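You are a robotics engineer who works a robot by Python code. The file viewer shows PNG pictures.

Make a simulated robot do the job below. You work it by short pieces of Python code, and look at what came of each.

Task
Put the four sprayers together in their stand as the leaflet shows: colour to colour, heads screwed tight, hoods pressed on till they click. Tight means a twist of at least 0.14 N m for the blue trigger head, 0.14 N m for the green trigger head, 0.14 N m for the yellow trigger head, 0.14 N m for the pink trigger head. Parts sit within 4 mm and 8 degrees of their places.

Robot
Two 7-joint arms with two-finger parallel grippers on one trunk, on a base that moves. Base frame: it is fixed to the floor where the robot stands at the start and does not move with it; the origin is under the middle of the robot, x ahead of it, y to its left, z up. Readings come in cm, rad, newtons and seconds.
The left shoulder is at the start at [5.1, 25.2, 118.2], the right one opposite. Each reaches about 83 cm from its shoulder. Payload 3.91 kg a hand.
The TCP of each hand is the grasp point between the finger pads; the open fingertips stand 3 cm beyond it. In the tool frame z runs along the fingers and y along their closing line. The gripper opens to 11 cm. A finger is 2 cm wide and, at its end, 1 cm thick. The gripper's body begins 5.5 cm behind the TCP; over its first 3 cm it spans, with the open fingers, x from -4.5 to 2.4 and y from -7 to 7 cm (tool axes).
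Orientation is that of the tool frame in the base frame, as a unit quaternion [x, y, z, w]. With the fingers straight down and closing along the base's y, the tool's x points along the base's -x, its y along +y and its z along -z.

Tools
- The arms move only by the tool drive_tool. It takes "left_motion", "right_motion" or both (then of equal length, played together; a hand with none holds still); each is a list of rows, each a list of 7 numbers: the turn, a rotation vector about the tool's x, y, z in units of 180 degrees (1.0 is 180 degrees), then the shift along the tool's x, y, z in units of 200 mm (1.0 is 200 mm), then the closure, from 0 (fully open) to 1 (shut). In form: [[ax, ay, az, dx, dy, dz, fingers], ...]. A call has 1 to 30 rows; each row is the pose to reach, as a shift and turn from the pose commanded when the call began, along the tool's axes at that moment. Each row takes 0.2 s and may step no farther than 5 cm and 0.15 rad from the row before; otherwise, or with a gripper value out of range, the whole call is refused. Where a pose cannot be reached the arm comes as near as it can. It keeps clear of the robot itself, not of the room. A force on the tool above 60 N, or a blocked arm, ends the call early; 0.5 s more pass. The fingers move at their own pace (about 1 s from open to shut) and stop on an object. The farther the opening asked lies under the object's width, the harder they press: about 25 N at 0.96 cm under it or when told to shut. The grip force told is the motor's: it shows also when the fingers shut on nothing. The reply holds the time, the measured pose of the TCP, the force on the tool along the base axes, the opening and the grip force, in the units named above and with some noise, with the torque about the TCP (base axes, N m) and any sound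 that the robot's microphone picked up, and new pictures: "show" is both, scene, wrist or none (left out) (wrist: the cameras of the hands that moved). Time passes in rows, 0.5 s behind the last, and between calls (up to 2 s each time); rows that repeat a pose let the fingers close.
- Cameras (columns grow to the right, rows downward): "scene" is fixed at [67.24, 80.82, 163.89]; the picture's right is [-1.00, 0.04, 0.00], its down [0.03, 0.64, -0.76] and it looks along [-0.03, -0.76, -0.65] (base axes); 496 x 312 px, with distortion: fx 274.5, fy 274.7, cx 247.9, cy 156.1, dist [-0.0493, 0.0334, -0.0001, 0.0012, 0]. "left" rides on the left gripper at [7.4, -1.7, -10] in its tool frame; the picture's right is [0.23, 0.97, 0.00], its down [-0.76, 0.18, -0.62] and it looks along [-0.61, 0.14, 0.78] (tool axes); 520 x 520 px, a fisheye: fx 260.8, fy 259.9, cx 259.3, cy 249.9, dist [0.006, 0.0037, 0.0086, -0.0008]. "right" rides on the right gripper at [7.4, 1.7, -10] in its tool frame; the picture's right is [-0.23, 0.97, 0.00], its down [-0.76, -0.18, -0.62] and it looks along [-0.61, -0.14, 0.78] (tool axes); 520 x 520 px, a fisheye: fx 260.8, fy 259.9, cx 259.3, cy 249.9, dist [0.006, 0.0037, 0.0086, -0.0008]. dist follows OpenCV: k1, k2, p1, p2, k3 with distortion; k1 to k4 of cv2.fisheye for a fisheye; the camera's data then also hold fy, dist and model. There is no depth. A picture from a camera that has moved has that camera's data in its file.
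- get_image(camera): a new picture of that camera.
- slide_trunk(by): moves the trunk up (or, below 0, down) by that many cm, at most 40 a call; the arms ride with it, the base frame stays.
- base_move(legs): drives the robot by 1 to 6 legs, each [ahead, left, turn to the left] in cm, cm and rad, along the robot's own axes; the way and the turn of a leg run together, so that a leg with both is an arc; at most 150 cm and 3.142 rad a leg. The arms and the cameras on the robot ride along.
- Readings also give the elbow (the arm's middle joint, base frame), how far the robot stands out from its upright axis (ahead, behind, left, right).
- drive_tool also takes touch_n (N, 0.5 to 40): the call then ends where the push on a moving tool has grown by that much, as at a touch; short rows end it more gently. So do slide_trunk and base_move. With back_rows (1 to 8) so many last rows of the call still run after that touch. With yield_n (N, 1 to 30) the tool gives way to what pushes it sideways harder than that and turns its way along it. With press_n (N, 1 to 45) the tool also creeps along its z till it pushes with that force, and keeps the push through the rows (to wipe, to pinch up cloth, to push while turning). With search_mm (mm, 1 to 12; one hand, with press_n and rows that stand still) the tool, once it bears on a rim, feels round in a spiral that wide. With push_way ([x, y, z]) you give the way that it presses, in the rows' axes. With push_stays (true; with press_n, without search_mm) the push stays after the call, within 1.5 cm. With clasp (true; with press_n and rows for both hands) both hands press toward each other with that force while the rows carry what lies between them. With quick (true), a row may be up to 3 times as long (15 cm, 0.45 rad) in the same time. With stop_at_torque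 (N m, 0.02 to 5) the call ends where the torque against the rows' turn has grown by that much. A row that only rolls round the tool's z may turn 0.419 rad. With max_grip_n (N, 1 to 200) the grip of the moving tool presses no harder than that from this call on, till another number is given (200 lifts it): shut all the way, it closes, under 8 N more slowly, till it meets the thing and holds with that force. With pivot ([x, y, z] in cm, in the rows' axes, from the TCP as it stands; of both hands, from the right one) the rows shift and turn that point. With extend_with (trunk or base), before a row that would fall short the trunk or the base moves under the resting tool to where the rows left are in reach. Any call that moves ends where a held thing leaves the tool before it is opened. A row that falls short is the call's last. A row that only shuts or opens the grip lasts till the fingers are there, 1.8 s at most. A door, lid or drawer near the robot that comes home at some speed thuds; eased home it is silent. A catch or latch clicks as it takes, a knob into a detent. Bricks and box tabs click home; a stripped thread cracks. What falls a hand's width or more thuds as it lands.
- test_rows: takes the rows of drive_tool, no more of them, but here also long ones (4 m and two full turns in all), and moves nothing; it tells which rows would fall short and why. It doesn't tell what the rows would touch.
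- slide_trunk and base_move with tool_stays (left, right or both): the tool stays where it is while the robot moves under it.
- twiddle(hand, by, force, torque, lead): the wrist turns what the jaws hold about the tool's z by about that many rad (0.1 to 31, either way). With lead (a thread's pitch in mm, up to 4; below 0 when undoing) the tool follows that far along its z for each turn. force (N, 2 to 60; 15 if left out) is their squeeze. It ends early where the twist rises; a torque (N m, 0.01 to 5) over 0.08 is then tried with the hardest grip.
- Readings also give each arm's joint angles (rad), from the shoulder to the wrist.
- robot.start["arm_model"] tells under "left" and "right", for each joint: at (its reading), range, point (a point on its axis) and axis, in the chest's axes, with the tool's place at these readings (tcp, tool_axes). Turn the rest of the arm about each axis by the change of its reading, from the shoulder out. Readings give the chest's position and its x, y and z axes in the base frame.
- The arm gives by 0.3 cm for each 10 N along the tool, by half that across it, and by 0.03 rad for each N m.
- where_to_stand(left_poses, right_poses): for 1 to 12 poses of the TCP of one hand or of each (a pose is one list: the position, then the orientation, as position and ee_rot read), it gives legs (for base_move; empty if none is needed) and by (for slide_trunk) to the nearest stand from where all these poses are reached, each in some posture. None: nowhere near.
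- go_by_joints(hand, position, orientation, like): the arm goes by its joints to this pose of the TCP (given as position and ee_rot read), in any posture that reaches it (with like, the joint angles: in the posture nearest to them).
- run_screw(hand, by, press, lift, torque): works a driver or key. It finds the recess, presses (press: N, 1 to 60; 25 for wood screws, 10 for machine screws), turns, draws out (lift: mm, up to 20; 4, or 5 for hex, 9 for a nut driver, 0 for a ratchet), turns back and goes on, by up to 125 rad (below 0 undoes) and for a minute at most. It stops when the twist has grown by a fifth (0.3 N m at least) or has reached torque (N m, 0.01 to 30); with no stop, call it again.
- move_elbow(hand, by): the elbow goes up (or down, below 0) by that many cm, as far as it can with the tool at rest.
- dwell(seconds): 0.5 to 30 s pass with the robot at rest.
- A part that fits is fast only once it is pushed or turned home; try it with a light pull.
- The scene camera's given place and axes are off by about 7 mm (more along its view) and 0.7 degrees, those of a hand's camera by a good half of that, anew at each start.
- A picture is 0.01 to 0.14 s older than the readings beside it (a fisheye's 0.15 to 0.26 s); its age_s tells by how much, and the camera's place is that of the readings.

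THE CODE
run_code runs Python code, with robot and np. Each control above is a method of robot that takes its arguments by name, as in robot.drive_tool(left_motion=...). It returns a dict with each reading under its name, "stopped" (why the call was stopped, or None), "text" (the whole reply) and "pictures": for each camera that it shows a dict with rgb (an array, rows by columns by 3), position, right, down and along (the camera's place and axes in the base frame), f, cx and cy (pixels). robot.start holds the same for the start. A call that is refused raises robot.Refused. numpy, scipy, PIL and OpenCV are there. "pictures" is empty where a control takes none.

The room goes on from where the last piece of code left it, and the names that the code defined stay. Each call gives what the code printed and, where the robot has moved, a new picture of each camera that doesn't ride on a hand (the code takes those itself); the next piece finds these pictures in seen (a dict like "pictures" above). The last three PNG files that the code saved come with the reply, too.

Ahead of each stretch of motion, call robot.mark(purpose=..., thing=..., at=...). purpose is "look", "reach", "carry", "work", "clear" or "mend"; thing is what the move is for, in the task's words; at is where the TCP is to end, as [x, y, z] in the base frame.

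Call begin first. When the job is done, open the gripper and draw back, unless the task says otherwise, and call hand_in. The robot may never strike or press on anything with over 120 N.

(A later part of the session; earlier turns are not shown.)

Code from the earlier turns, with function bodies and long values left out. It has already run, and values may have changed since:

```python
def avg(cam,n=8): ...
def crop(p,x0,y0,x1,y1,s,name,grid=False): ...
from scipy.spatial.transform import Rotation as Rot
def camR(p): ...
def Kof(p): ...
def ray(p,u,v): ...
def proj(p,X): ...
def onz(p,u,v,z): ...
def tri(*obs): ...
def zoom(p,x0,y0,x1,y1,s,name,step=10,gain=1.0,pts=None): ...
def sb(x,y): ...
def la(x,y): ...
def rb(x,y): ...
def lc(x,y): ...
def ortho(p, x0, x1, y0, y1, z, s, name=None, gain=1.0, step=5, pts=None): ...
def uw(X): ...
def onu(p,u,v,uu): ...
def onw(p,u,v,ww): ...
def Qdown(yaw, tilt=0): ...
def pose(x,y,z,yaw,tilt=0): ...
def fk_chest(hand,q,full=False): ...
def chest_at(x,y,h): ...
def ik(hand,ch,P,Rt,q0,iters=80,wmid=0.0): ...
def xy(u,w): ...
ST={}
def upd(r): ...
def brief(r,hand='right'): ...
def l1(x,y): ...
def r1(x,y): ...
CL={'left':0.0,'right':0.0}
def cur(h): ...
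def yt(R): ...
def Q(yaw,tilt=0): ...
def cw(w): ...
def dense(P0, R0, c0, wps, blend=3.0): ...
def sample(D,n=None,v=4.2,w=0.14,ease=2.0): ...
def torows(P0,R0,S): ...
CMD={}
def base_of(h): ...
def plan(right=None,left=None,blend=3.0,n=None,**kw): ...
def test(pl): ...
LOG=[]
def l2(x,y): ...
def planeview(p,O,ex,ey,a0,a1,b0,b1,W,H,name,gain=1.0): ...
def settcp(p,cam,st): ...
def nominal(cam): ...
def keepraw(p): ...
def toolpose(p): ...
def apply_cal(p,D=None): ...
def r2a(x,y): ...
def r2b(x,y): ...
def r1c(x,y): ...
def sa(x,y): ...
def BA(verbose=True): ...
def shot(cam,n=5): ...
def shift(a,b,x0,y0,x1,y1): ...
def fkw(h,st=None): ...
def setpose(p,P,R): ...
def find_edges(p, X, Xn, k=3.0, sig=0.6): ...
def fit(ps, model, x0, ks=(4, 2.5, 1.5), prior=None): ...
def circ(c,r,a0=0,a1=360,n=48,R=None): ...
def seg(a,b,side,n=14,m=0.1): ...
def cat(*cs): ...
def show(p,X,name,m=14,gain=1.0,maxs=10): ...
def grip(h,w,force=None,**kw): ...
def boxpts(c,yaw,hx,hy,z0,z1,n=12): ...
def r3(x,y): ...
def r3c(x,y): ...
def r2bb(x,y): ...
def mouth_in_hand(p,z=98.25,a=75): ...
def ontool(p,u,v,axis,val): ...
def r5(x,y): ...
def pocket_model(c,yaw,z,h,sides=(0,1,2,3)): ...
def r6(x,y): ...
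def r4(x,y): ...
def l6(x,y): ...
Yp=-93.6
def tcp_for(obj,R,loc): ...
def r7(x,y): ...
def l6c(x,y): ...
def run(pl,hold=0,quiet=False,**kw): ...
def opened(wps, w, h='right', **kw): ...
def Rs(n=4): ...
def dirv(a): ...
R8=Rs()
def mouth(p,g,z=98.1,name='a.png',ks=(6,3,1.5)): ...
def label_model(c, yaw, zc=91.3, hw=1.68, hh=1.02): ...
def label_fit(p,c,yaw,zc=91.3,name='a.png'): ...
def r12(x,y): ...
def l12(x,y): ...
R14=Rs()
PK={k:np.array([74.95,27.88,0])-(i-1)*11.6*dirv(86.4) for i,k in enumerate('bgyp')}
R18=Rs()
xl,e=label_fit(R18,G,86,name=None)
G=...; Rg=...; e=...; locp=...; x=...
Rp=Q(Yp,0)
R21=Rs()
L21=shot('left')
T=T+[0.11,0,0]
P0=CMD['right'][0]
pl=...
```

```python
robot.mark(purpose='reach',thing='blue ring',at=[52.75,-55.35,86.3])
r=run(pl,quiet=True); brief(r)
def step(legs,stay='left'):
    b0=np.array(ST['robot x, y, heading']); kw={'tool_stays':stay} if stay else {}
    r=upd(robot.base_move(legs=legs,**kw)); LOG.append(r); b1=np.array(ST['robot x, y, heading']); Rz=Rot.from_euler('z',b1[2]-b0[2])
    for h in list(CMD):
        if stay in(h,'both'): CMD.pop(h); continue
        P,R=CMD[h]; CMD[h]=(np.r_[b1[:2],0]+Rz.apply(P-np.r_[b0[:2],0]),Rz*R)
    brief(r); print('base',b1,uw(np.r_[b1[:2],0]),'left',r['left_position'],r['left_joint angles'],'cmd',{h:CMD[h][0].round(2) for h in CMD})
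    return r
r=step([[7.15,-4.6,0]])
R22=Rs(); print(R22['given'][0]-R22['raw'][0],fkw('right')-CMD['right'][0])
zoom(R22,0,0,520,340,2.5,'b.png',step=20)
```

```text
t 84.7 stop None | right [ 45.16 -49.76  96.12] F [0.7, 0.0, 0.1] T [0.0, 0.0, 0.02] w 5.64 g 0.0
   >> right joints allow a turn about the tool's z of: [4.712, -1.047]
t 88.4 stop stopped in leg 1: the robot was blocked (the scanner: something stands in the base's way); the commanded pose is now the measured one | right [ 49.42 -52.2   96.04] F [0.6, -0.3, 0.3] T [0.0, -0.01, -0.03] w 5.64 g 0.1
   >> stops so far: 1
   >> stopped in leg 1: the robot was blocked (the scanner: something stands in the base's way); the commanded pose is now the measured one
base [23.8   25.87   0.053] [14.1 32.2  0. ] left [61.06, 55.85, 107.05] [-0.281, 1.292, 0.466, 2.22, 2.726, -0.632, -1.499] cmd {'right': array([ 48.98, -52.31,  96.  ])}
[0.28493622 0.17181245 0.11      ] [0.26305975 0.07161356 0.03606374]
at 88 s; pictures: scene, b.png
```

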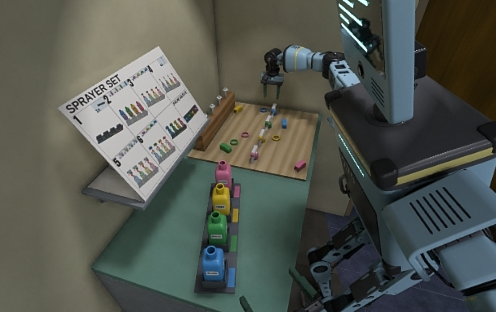

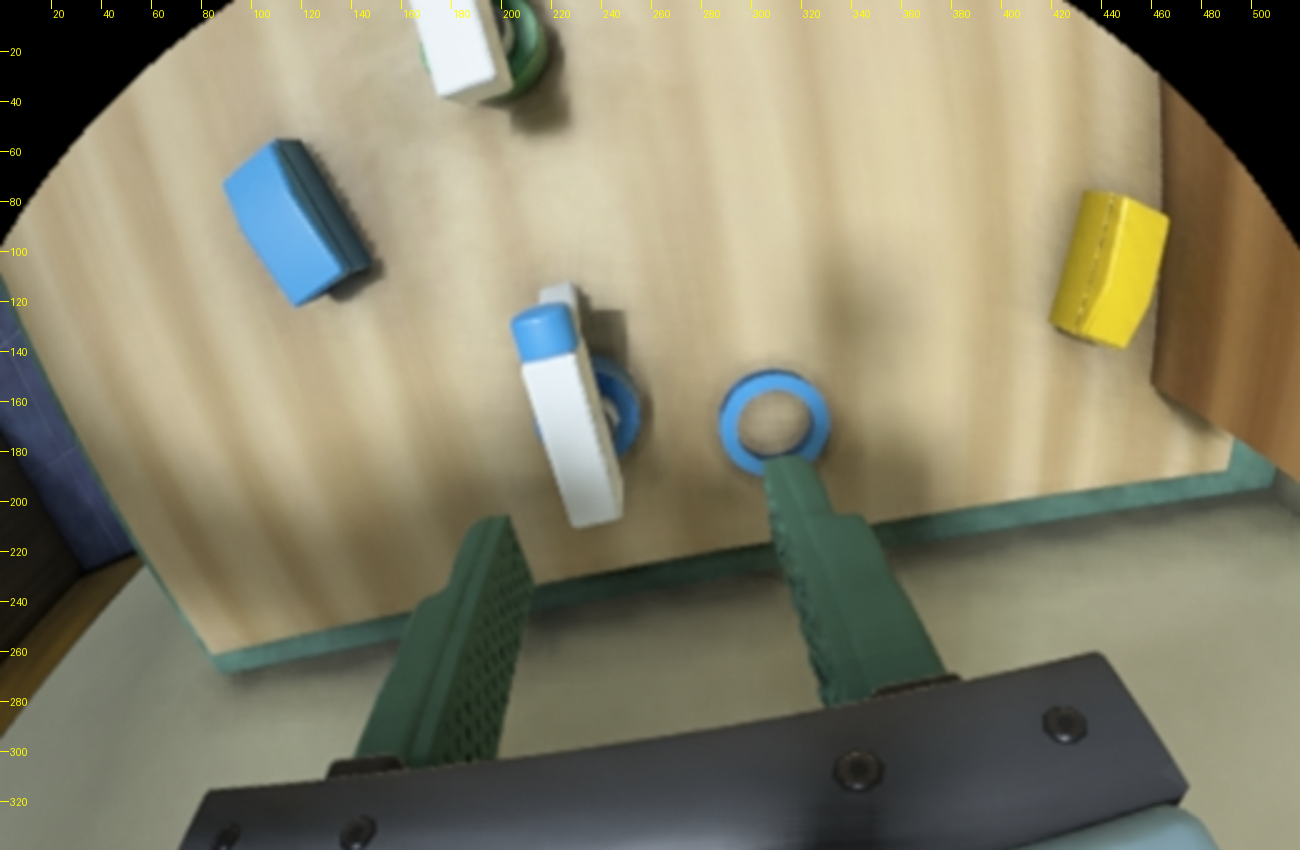

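```python
def resync(h,p=None):
    p=p or shot(h,1); g=dict(p); g['raw']=p.get('given',p['raw']); Pg,Rg_=toolpose(g); Pr,Rr=cur(h)
    CMD[h]=((Pg+Pr+fkw(h))/3+np.array([0.03,-0.02,0]),Rot.from_quat([Rg_.as_quat(),Rr.as_quat()]).mean()); print('cmd',CMD[h][0].round(2),np.round(yt(CMD[h][1]),2),CMD[h][1].apply([0,0,1]).round(4))
resync('right',R22); CMD['right']=(CMD['right'][0],Q(-109.2)); setpose(R22,*CMD['right'])
def ring_model(p,c,zt,ro=2.0,ri=1.43,h=0.7,a=65,parts='abcd'):
    v=p['position'][:2]-np.array(c[:2]); an=np.degrees(np.arctan2(v[1],v[0])); o=[]
    T_=[c[0],c[1],zt];B_=[c[0],c[1],zt-h]
    if 'a' in parts: o.append(circ(T_,ro,an+180-a,an+180+a,16))
    if 'b' in parts: o.append(circ(B_,ro,an-a,an+a,16))
    if 'c' in parts: o.append(circ(T_,ri,an-a,an+a,16))
    if 'd' in parts: o.append(circ(B_,ri,an+180-a,an+180+a,16))
    return cat(*o)
def ring_fit(p,c,zt=83.9,free=False,name='a.png',ks=(4,2,1.2),**kw):
    if free: m=lambda x,i: ring_model(p,x[:2],zt,*x[2:5],**kw); x0=[c[0],c[1],RO,RI,RH]
    else: m=lambda x,i: ring_model(p,x[:2],zt,RO,RI,RH,**kw); x0=c[:2]
    x,e=fit(p,m,x0,ks=ks); print('ring',x.round(3),round(e,2))
    if name: show(p,m(x,0)[0],name,m=25,gain=1.2)
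    return x,e
RO,RI,RH=2.0,1.43,0.7
x,e=ring_fit(R22,[52.75,-55.35],free=True)
for p,c in((R8,[52.75,-55.35]),(R18,[63.9,-32.1]),(R18,[69.4,-26.2]),(R18,[49.05,-28.75]),(R14,[52.75,-55.35])): ring_fit(p,c,free=True,name=None)
```

```text
cmd [ 49.34 -52.22  96.07] [-109.02    0.11] [ 0.    -0.002 -1.   ]
ring [ 52.875 -55.69    1.989   1.448   0.867] 0.07
ring [ 52.767 -55.623   1.588   1.841   1.181] 0.22
ring [ 63.568 -31.817   2.12    1.51   -0.547] 0.29
ring [ 69.367 -26.286   1.66    1.739   0.784] 0.19
ring [ 49.02  -28.904   2.019   1.384  -0.087] 0.1
ring [ 53.161 -55.294   1.704   1.688   0.599] 0.24
at 88 s; pictures: a.png
```

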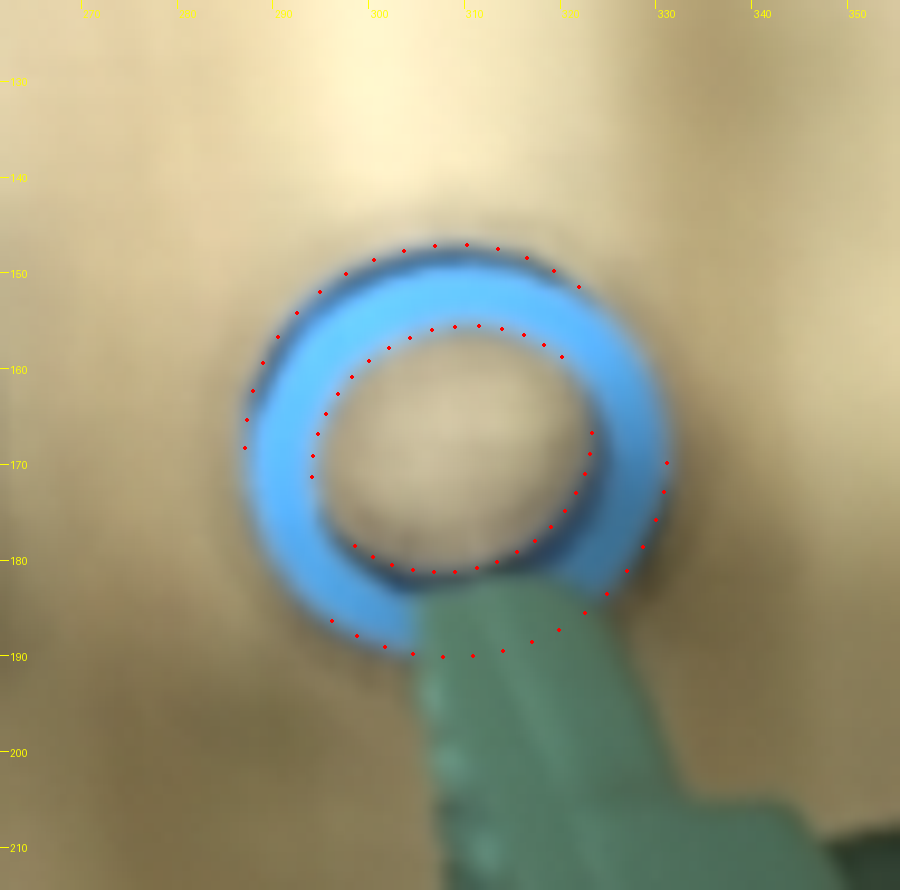

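```python
RO,RI,RH=1.99,1.45,0.8
G=np.array([x[0],x[1],86.2]); Rg=Q(-109.2)
pl=plan(right=[([G[0],G[1],92.5],Rg),([G[0],G[1],87.2],Rg,cw(5.2))],v=2.0,blend=1.5); test(pl)
r=run(pl,quiet=True)
r=run(plan(right=[([G[0],G[1],85.6],Rg)],v=0.25,ease=1),touch_n=3)
R23=Rs(); x,e=ring_fit(R23,G,free=True,a=50)
```

```text
8 rows: every row is in reach
t 92.3 stop stopped in row 7 (right hand): the force on the tool changed by as much as was asked; the commanded pose now lies on the row's line, as far along as the tool got | right [ 52.89 -55.6   86.24] F [0.4, 0.5, 0.4] T [0.0, -0.03, -0.01] w 5.21 g 0.0
   >> right joints allow a turn about the tool's z of: [5.061, -0.873]
   >> stops so far: 1
   >> stopped in row 7 (right hand): the force on the tool changed by as much as was asked; the commanded pose now lies on the row's line, as far along as the tool got
   yaw,tilt [-109.     0.2] q [1.688, 1.494, -1.981, 0.665, -1.028, 1.162, -2.126] elbow [36.87, -31.79, 116.23] err [0.01 0.09 0.64]
   cmd now [ 52.88 -55.69  86.21] [-109.2    0. ]
ring [ 52.808 -55.671   2.015   1.415   0.736] 0.07
at 92 s; pictures: scene, a.png
```

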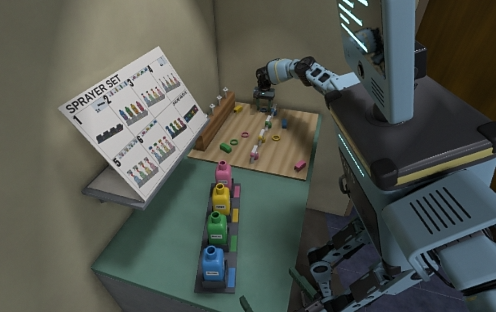

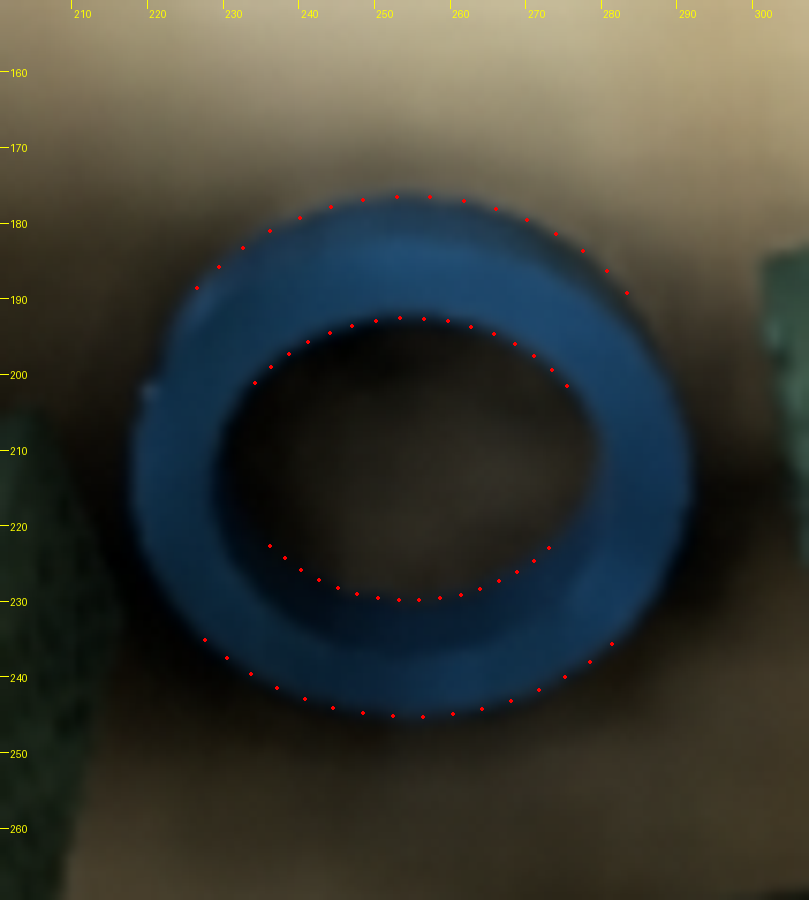

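```python
def grip(h,w,force=None,dz=0.0,**kw):
    P,R=base_of(h); c=1.0 if w is None else cw(w)
    a={h+'_motion':[[0,0,0,*(R.inv().apply([0,0,dz])/20),c]]}
    if force: a['max_grip_n']=force
    r=upd(robot.drive_tool(**a,**kw)); LOG.append(r); CL[h]=c; CMD[h]=(P+[0,0,dz],R); brief(r,h); return r
def brief(r,hand='right'):
    print('t',r.get('time'),'|',hand,np.round(r[hand+'_position'],2),'F',r[hand+'_wrist_force'],'T',r[hand+'_wrist_torque'],'w',r[hand+'_width'],'g',r[hand+'_grip_force'])
    known=('time','left_','right_','trunk travel','robot x','stands out','chest','stops so far: 1','right joints allow','left joints allow')
    for l in r['text'].split('\n'):
        if not l.startswith(known): print('   >>',l)
r=grip('right',None,force=15,dz=0.06)
R24=Rs(); RO,RI,RH=2.0,1.43,0.75
x,e=ring_fit(R24,G,zt=83.95,a=50,name=None)
P,R=CMD['right']; loc=R.inv().apply(np.r_[x[:2],83.95]-P); print('ring top in tool',loc)
ZM=97.7
Rp=Q(Yp)
B={k:PK[k].copy() for k in PK}
T=tcp_for(B['b'],Rp,loc)
pl=plan(right=[(P+[0,0,9],Rg),([58,-30,101],Q(-104)),([66,5,104],Q(-98)),([T[0]-2,T[1]-8,104],Rp),([T[0],T[1],103.5],Rp),([T[0],T[1],102.0],Rp)],blend=4,ease=3); test(pl);
```

```text
t 93.0 | right [ 52.96 -55.69  86.31] F [-0.7, 0.5, -0.1] T [0.01, -0.02, 0.0] w 3.92 g 13.2
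ring [ 52.915 -55.635] 0.21
ring top in tool [0.06527573 0.01947619 2.32142857]
29 rows: every row is in reach
at 93 s; pictures: scene
```

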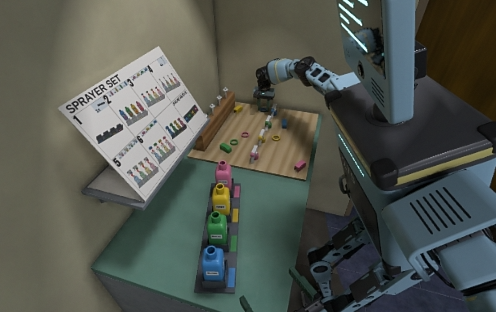

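```python
H=T+3.4*dirv(Yp); H[2]=102.2
pl=plan(right=[(P+[0,0,9],Rg),([58,-30,101],Q(-104)),([66,5,104],Q(-98)),(H+[-2,-8,1.5],Rp),(H,Rp)],blend=4,ease=3)
robot.mark(purpose='carry',thing='blue ring',at=[T[0],T[1],98.3])
r=run(pl,hold=2)
R25=Rs(); L25=shot('left')
def mouth2(p,g,z,free=False,name=None,ks=(6,3,1.5),a=80):
    v=p['position'][:2]-np.array(g[:2]); an=np.degrees(np.arctan2(v[1],v[0]))
    def m(x,i):
        ri,ro=(x[2],x[3]) if free else (MI,MO)
        return cat(circ([x[0],x[1],z],ri),circ([x[0],x[1],z],ro,an+180-a,an+180+a,20))
    x,e=fit(p,lambda x,i:circ([x[0],x[1],z],MI),g[:2],ks=ks)
    x,e=fit(p,m,[*x,MI,MO] if free else x,ks=(1.5,1.2)); print('mouth',x.round(3),round(e,2))
    return x,e,m(x,0)[0]
MI,MO=1.0,1.39
xm,e,X=mouth2(R25,B['b'],ZM,free=True)
P,R=CMD['right']; c=P+R.apply(loc); xr,e=ring_fit(R25,c,zt=c[2],free=True,name=None,a=60)
print(c)
show(R25,np.vstack([X,ring_model(R25,xr[:2],c[2],*xr[2:])[0]]),'a.png',m=25,gain=1.4)
zoom(L25,280,40,380,150,8,'b.png',gain=1.5)
```

```text
t 99.1 | right [ 75.07  36.25 102.12] F [-0.1, 0.3, -0.2] T [-0.02, 0.02, 0.01] w 3.92 g 13.4
   yaw,tilt [-93.3   0.2] q [2.002, -0.066, -1.562, 1.148, -1.527, 1.6, -0.246] elbow [62.79, 7.63, 120.18] err [-0.37  0.25 -0.08]
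mouth [76.038 39.449  1.021  1.387] 0.06
ring [75.438 36.066  1.99   1.457  0.865] 0.18
[75.46488226 36.06381917 99.87857143]
at 99 s; pictures: scene, a.png, b.png
```

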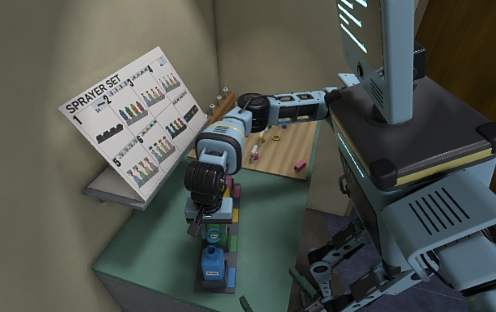

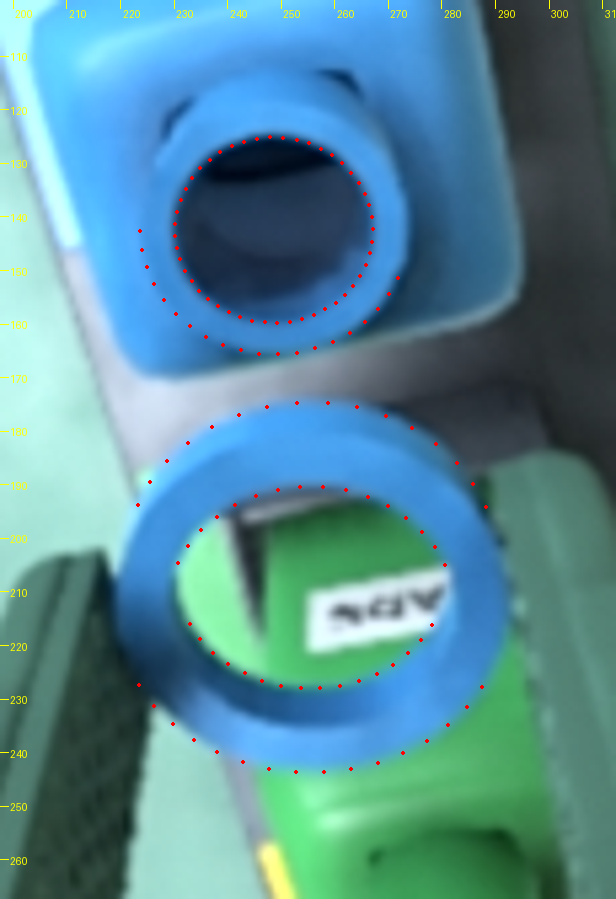

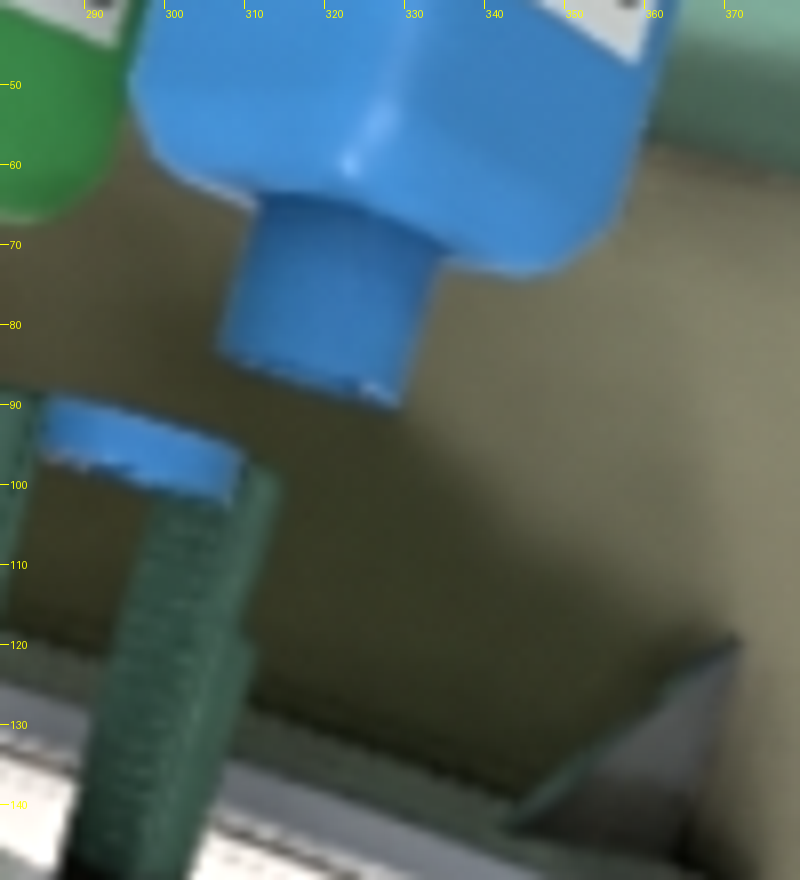

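```python
Pc,Rc=CMD['right']; dl=Rc.inv().apply(np.r_[xm[:2]-xr[:2]-[0,0.02],0]); loc=Rc.inv().apply(np.r_[xr[:2]+[0,.02],c[2]+.05]-Pc)
resync('right',R25); CMD['right']=(CMD['right'][0],Q(-93.35)); Rp=Q(-93.35); setpose(R25,*CMD['right'])
T=CMD['right'][0]+Rp.apply(dl); print(T,loc)
r=run(plan(right=[([T[0],T[1],102.0],Rp),([T[0],T[1],101.2],Rp)],v=1.5,blend=0.5),hold=2)
R26=Rs(); L26=shot('left')
P,R=CMD['right']; c=P+R.apply(loc)
X=np.vstack([circ([c[0],c[1],ZM],1.02)[0],circ([c[0],c[1],ZM],1.39)[0],ring_model(R26,c,c[2],2.0,1.45,0.8)[0]])
show(R26,X,'a.png',m=12,gain=1.6)
zoom(L26,290,60,350,115,14,'b.png',gain=1.5)
```

```text
cmd [ 75.11  36.14 102.14] [-93.32   0.2 ] [ 0.0017 -0.0037 -1.    ]
[ 75.69460283  39.50628341 102.14084316] [ 0.08549264 -0.00834243  2.27142857]
t 100.6 | right [ 75.77  39.5  101.19] F [0.0, -0.1, 0.4] T [0.01, 0.0, 0.02] w 3.92 g 13.0
   yaw,tilt [-93.3   0.2] q [1.988, -0.197, -1.571, 0.953, -1.538, 1.588, -0.311] elbow [61.78, 12.14, 119.48] err [ 0.08 -0.01 -0.01]
at 101 s; pictures: scene, a.png, b.png
```

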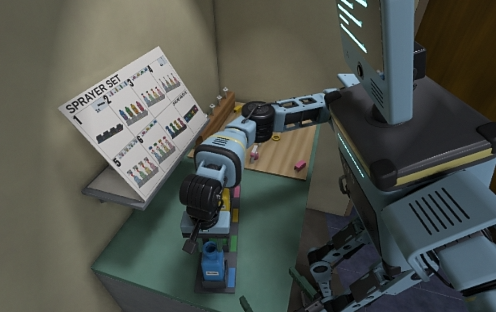

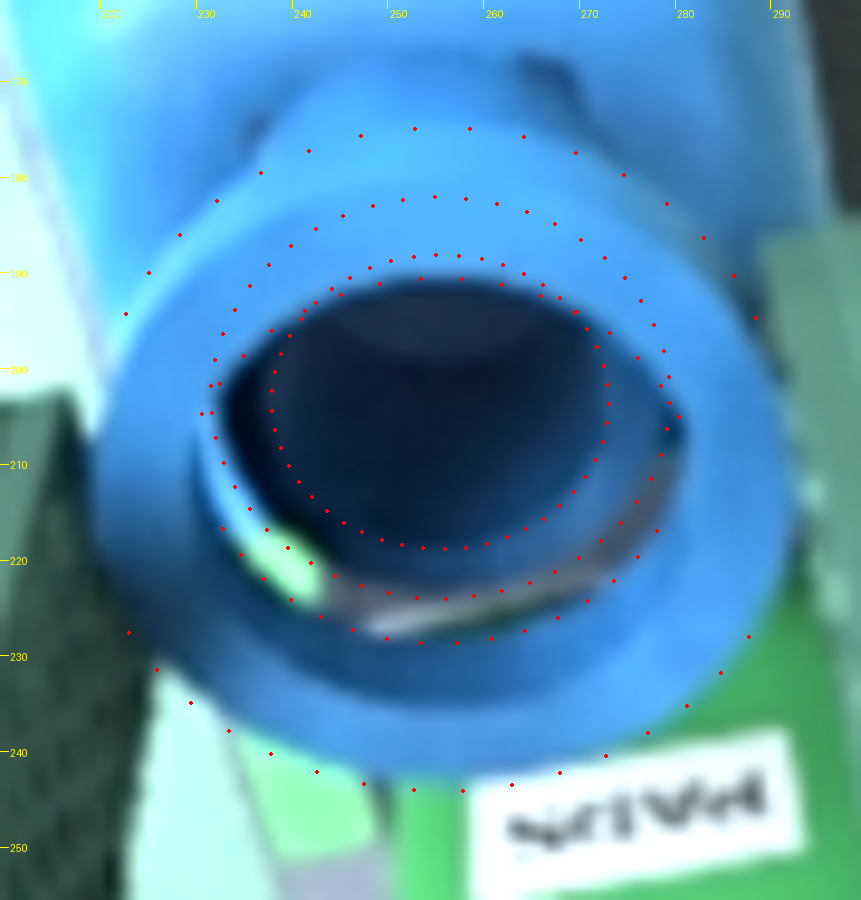

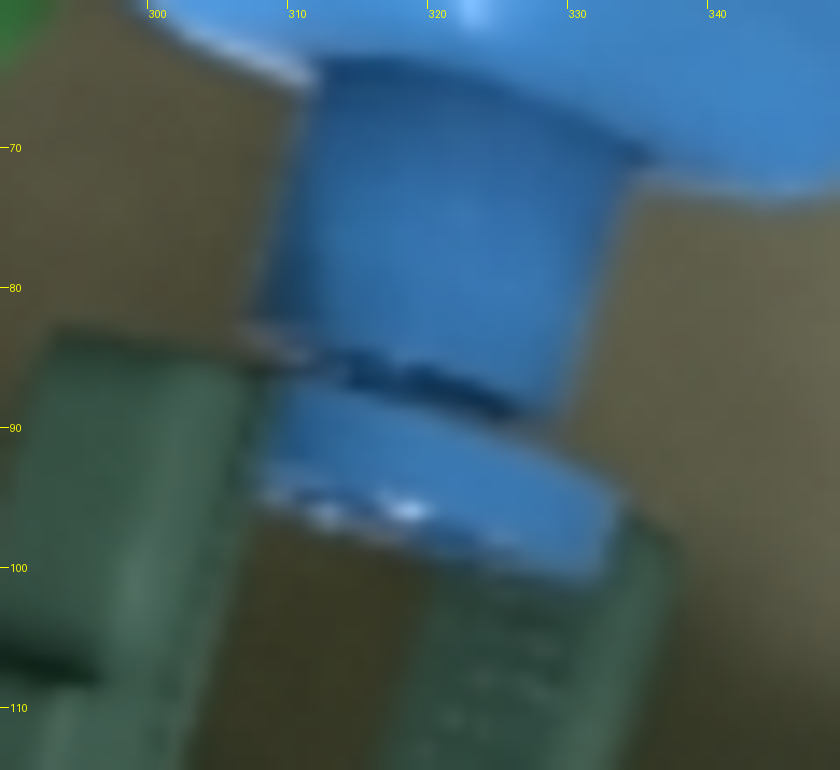

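```python
r=run(plan(right=[([T[0],T[1],97.6],Rp)],v=0.35,ease=1),touch_n=4)
R27=Rs(); L27=shot('left')
zoom(R27,190,140,320,270,7,'a.png',gain=1.5)
zoom(L27,285,45,355,105,13,'b.png',gain=1.5)
```

```text
t 103.3 | right [75.53 39.42 98.28] F [0.6, -0.4, 0.7] T [0.03, 0.01, -0.01] w 3.93 g 13.1
   >> stopped in row 11 (right hand): the force on the tool changed by as much as was asked; the commanded pose now lies on the row's line, as far along as the tool got
   yaw,tilt [-93.3   0.2] q [1.943, -0.19, -1.599, 0.965, -1.564, 1.546, -0.305] elbow [61.86, 12.02, 118.16] err [-0.16 -0.09  0.68]
   cmd now [75.69 39.51 98.3 ] [-93.4   0. ]
at 103 s; pictures: scene, a.png, b.png
```

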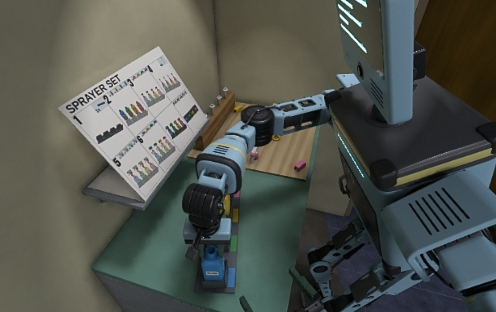

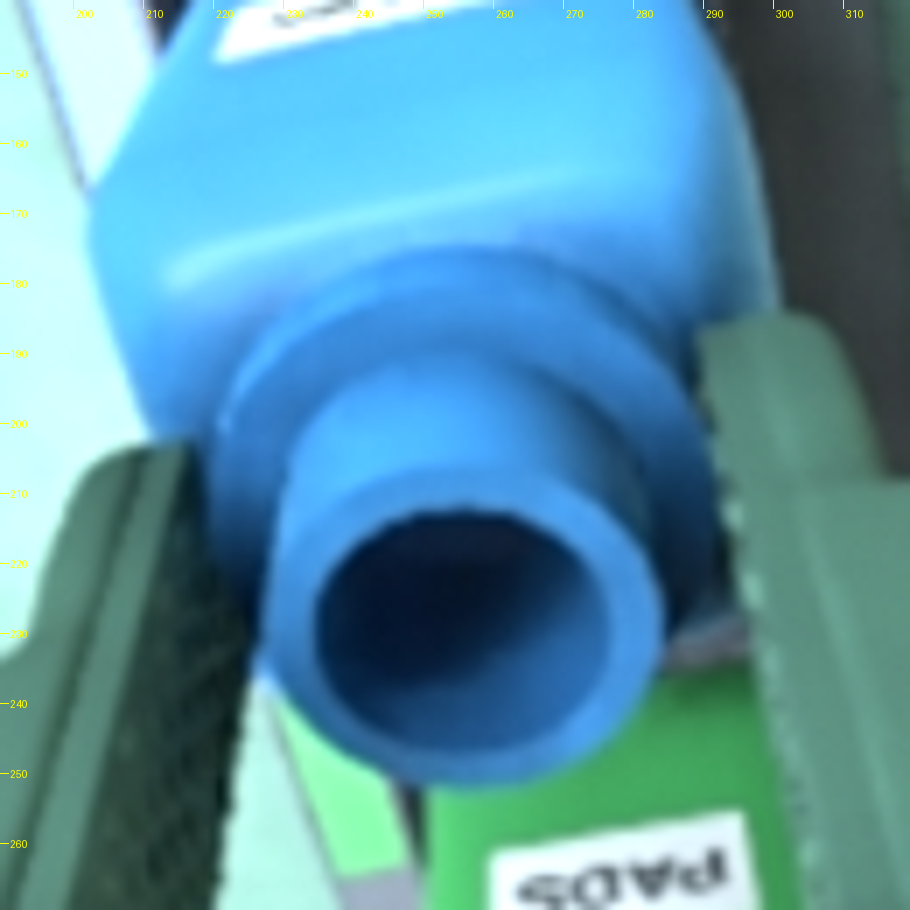

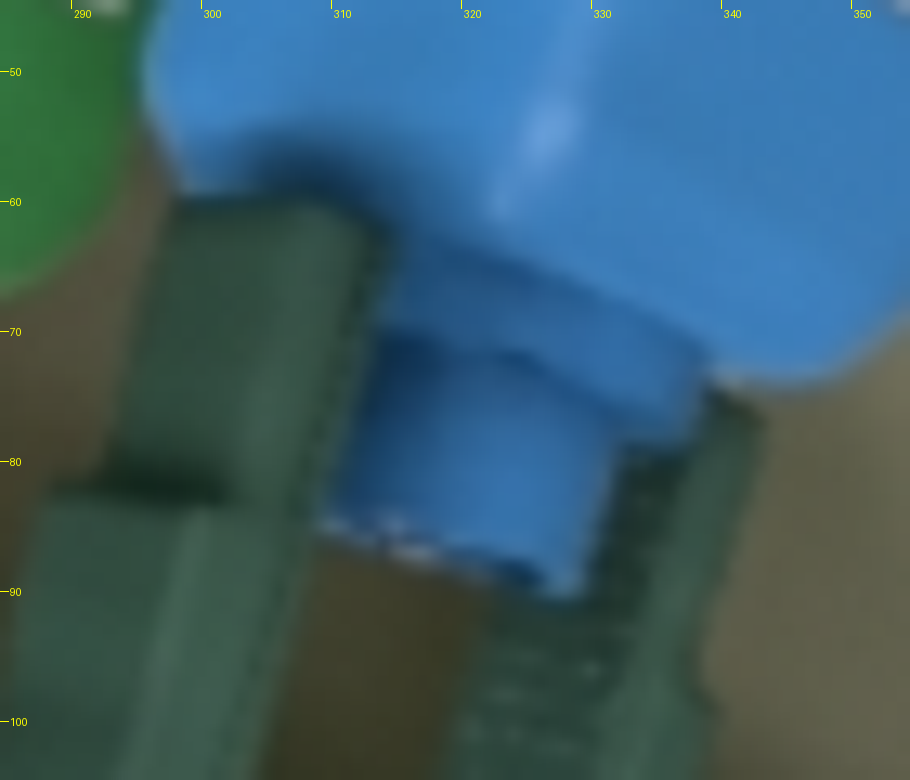

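```python
P,R=CMD['right']; c=P+R.apply(loc)
x,e=fit(R27,lambda x,i:cat(circ(x[:3],1.02),circ(x[:3],1.39,-93-80,-93+80,20)),[c[0],c[1],ZM],ks=(3,1.5)); print(x,e,c)
for z in(97.6,97.7,97.8): print(z,mouth2(R27,c,z,free=True)[0][:2]-c[:2],mouth2(R25,c,z,free=True)[0][:2]-c[:2])
B['b']=np.r_[c[:2],0]
ortho(R18,36,84,-48,-2,84.0,24,'a.png',step=2)
ortho(R14,36,84,-68,-22,84.0,24,'b.png',step=2)
```

```text
[75.72661999 39.66382824 97.6704705 ] 0.15709238542151 [75.69127044 39.59211745 96.03220779]
mouth [75.714 39.613  1.031  1.384] 0.15
mouth [75.687 39.583  1.024  1.394] 0.05
97.6 [0.02303838 0.02076334] [-0.00466938 -0.00938706]
mouth [75.733 39.677  1.022  1.374] 0.14
mouth [75.698 39.607  1.018  1.386] 0.05
97.7 [0.04202499 0.0847739 ] [0.00656575 0.01533925]
mouth [75.753 39.742  1.012  1.361] 0.13
mouth [75.708 39.632  1.011  1.376] 0.06
97.8 [0.06164765 0.14958264] [0.01718775 0.03972118]
at 103 s; pictures: a.png, b.png
```

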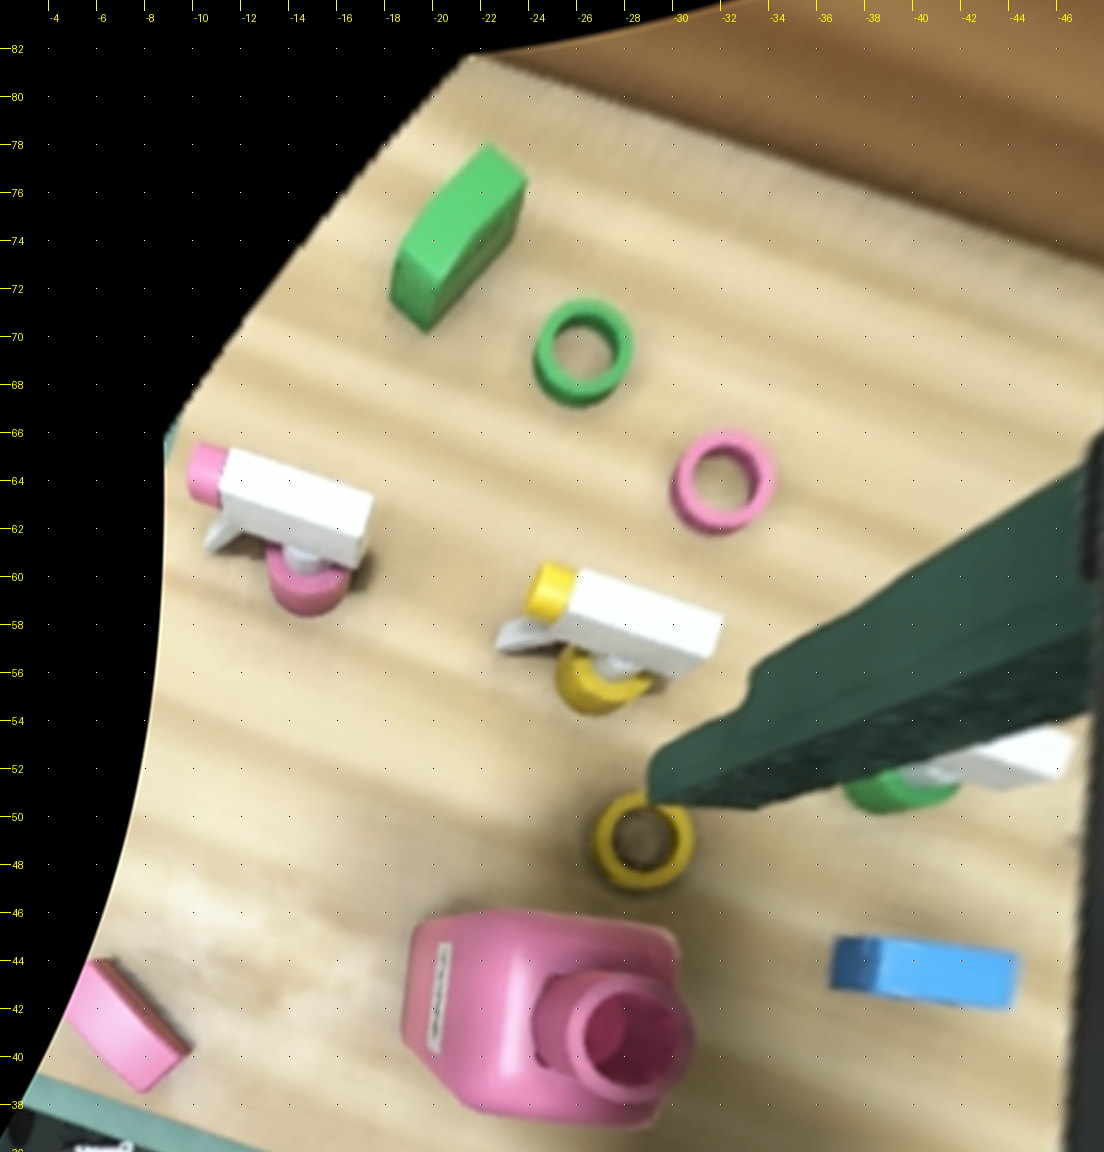

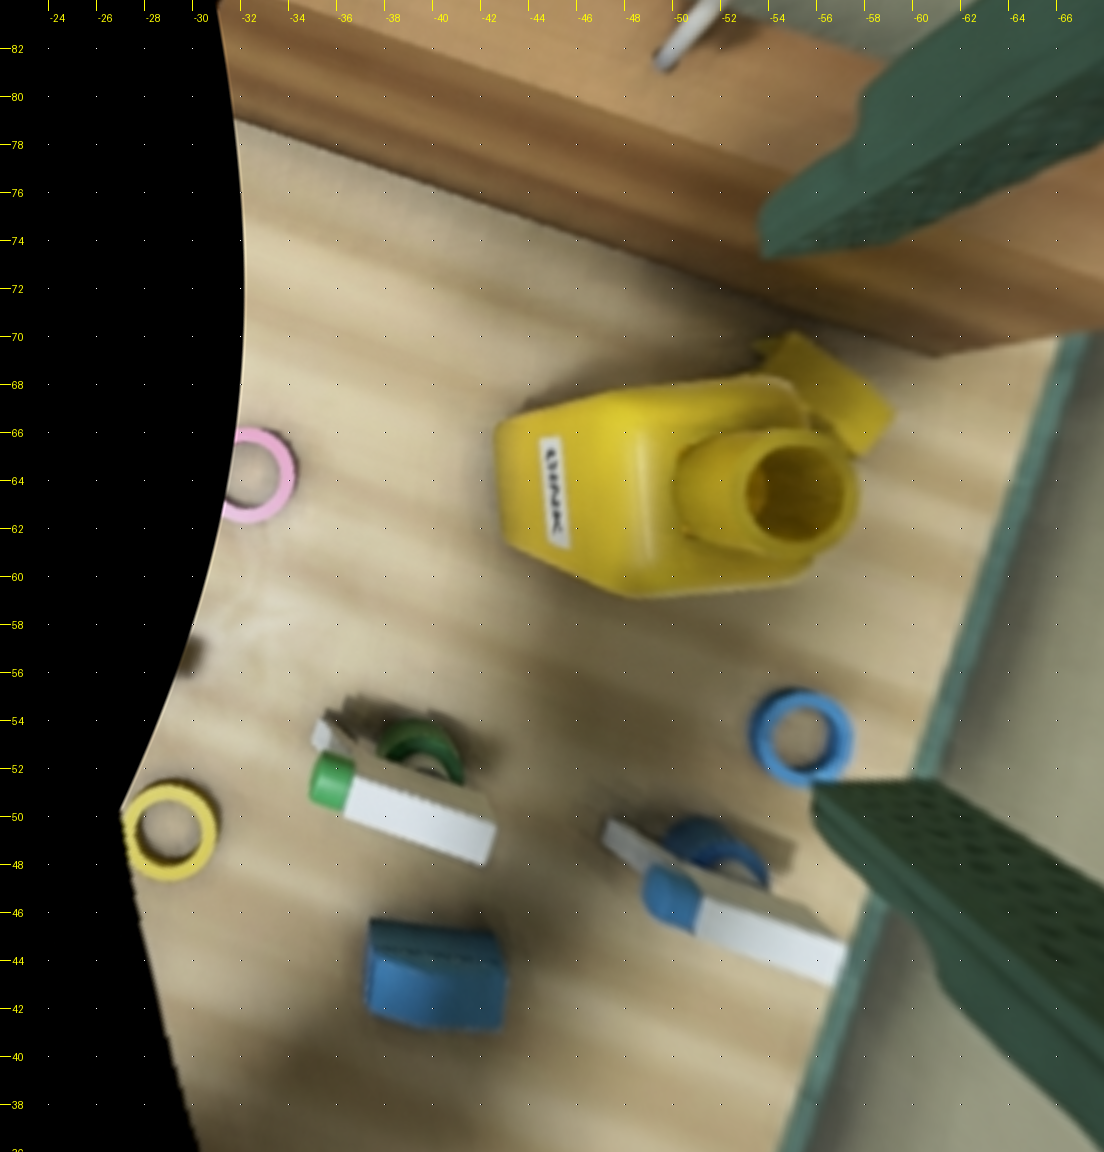

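```python
ZM=97.62; MI,MO=1.025,1.39; RO,RI,RH=2.0,1.44,0.8
def go_ring(name,g,yaw,via):
    global Rg,G
    P0,R0_=CMD['right']; Rg=Q(yaw); G=np.array([g[0],g[1],86.2])
    pl=opened([(P0+[0,0,5.5],R0_)]+via+[(G+[0,0,11],Rg),(G+[0,0,7],Rg)],5.2,blend=2.5,ease=3); t=test(pl)
    if 'every row' not in t['text']: return None
    robot.mark(purpose='reach',thing=name,at=list(G))
    run(pl,hold=2); p=Rs(); x,e=ring_fit(p,G,zt=84.0,ks=(6,3,1.5),a=60)
    zoom(p,0,0,520,340,2.5,'b.png',step=20)
    return p,x,e
R28,x,e=go_ring('green ring',[69.5,-26.3],-112,[([70,15,104],Q(-97)),([68,-12,102],Q(-108))])
```

```text
22 rows: every row is in reach
t 108.5 | right [ 69.43 -26.39  93.51] F [-0.2, 0.5, 0.2] T [0.03, -0.03, 0.0] w 5.21 g 0.0
   yaw,tilt [-111.9    0.2] q [1.773, 1.435, -1.553, 1.641, -1.609, 1.421, -0.929] elbow [39.46, -30.88, 117.34] err [-0.07 -0.09  0.31]
ring [ 69.856 -26.135] 0.26
at 109 s; pictures: scene, a.png, b.png
```

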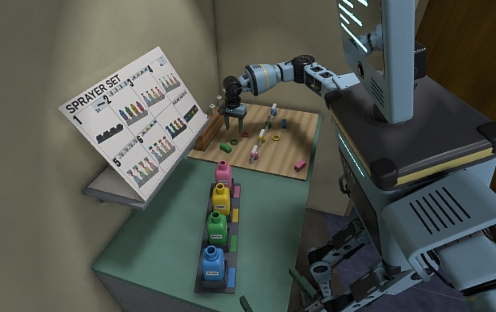

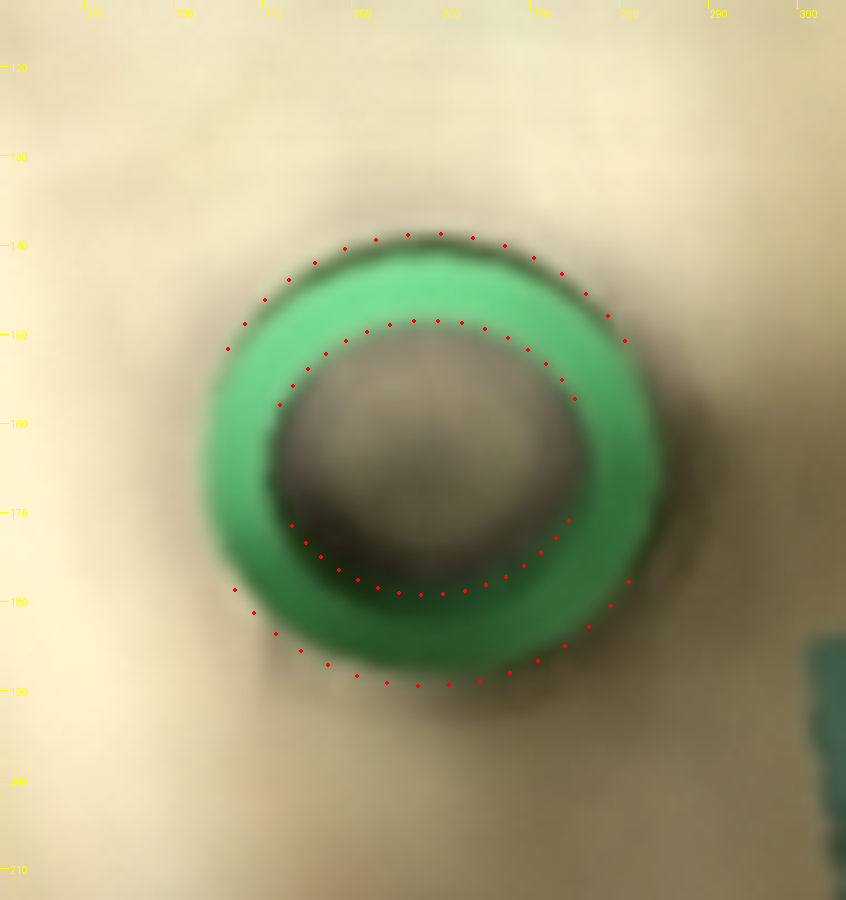

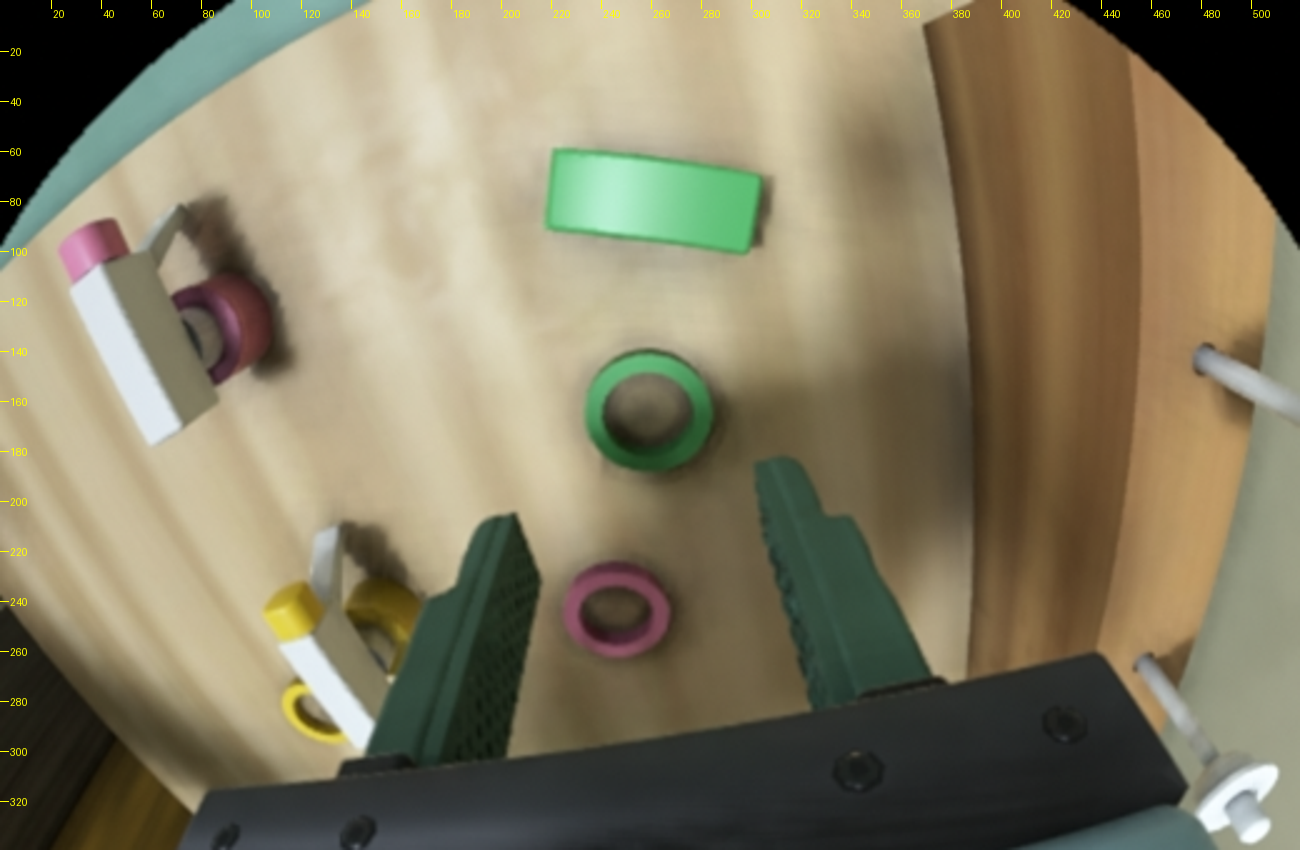

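```python
def look(h='right',n=4,w=0.65):
    p=shot(h,n); Pg,Rg_=toolpose(p); Pr,Rr=cur(h); P0,R0_=base_of(h)
    Pm=(Pg+Pr+fkw(h))/3+np.array([0.03,-0.02,0]); Rm=Rot.from_quat([Rg_.as_quat(),Rr.as_quat()]).mean([.6,.4])
    CMD[h]=(P0+w*(Pm-P0),R0_*Rot.from_rotvec(w*(R0_.inv()*Rm).as_rotvec()))
    return setpose(p,*CMD[h])
def take_ring(x):
    global G,loc
    G=np.array([x[0],x[1],86.2])
    run(plan(right=[([G[0],G[1],90.5],Rg),([G[0],G[1],87.1],Rg)],v=2.0,blend=1),quiet=True)
    r=run(plan(right=[([G[0],G[1],85.6],Rg)],v=0.3,ease=1),touch_n=3)
    P,R=CMD['right']; zt=P[2]-3+RH
    p=Rs(); x,e=ring_fit(p,G,zt=zt,a=50,name='a.png')
    if not r['stopped'] or abs(P[2]-86.2)>0.35 or e>0.4 or np.linalg.norm(x[:2]-G[:2])>0.35: print('CHECK'); return False
    r=grip('right',None,force=15,dz=0.06)
    p=Rs(); x,e=ring_fit(p,G,zt=zt,a=50,name='a.png'); P,R=CMD['right']; loc=R.inv().apply(np.r_[x[:2],zt]-P); print('in tool',loc.round(3))
    return abs(r['right_width']-3.92)<0.12
def carry_ring(k,name,via):
    global Rp,T
    Rp=Q(Yp); P,R=CMD['right']; T=tcp_for(B[k],Rp,loc); H=T+3.4*dirv(Yp); H[2]=102.0
    pl=plan(right=[(P+[0,0,9],R)]+via+[(H+[-2,-6,1.5],Rp),(H,Rp)],blend=4,ease=3); t=test(pl)
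    if 'every row' not in t['text']: return None
    robot.mark(purpose='carry',thing=name,at=[T[0],T[1],98.3])
    run(pl,hold=2); p=look()
    xm,e,X=mouth2(p,B[k],ZM); P,R=CMD['right']; c=P+R.apply(loc); xr,e2=ring_fit(p,c,zt=c[2],name=None,a=60); print('ring by pose',c.round(3))
    show(p,np.vstack([X,ring_model(p,xr[:2],c[2],RO,RI,RH)[0]]),'b.png',m=25,gain=1.4)
    return p,xm,np.r_[xr[:2],c[2]]
R28=look(); x,e=ring_fit(R28,x,zt=84.0,a=60,name=None)
if take_ring(x): R29,xm,cr=carry_ring('g','green ring',[([67,-8,103],Q(-102))])
```

```text
ring [ 69.805 -26.259] 0.18
t 111.8 | right [ 69.7  -26.05  86.15] F [0.7, -0.5, -0.3] T [0.02, 0.04, 0.0] w 5.23 g 0.0
   >> stopped in row 6 (right hand): the force on the tool changed by as much as was asked; the commanded pose now lies on the row's line, as far along as the tool got
   yaw,tilt [-111.9    0.2] q [1.686, 1.367, -1.669, 1.56, -1.625, 1.222, -0.93] elbow [41.07, -30.3, 115.79] err [-0.1   0.21  0.55]
   cmd now [ 69.8  -26.26  86.22] [-112.    0.]
ring [ 69.753 -26.452] 0.21
t 112.8 | right [ 69.69 -26.17  86.24] F [0.1, -0.5, 0.6] T [0.02, 0.02, -0.02] w 3.78 g 15.1
ring [ 69.742 -26.471] 0.12
in tool [-0.221  0.022  2.26 ]
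at 113 s; pictures: scene, a.png
```

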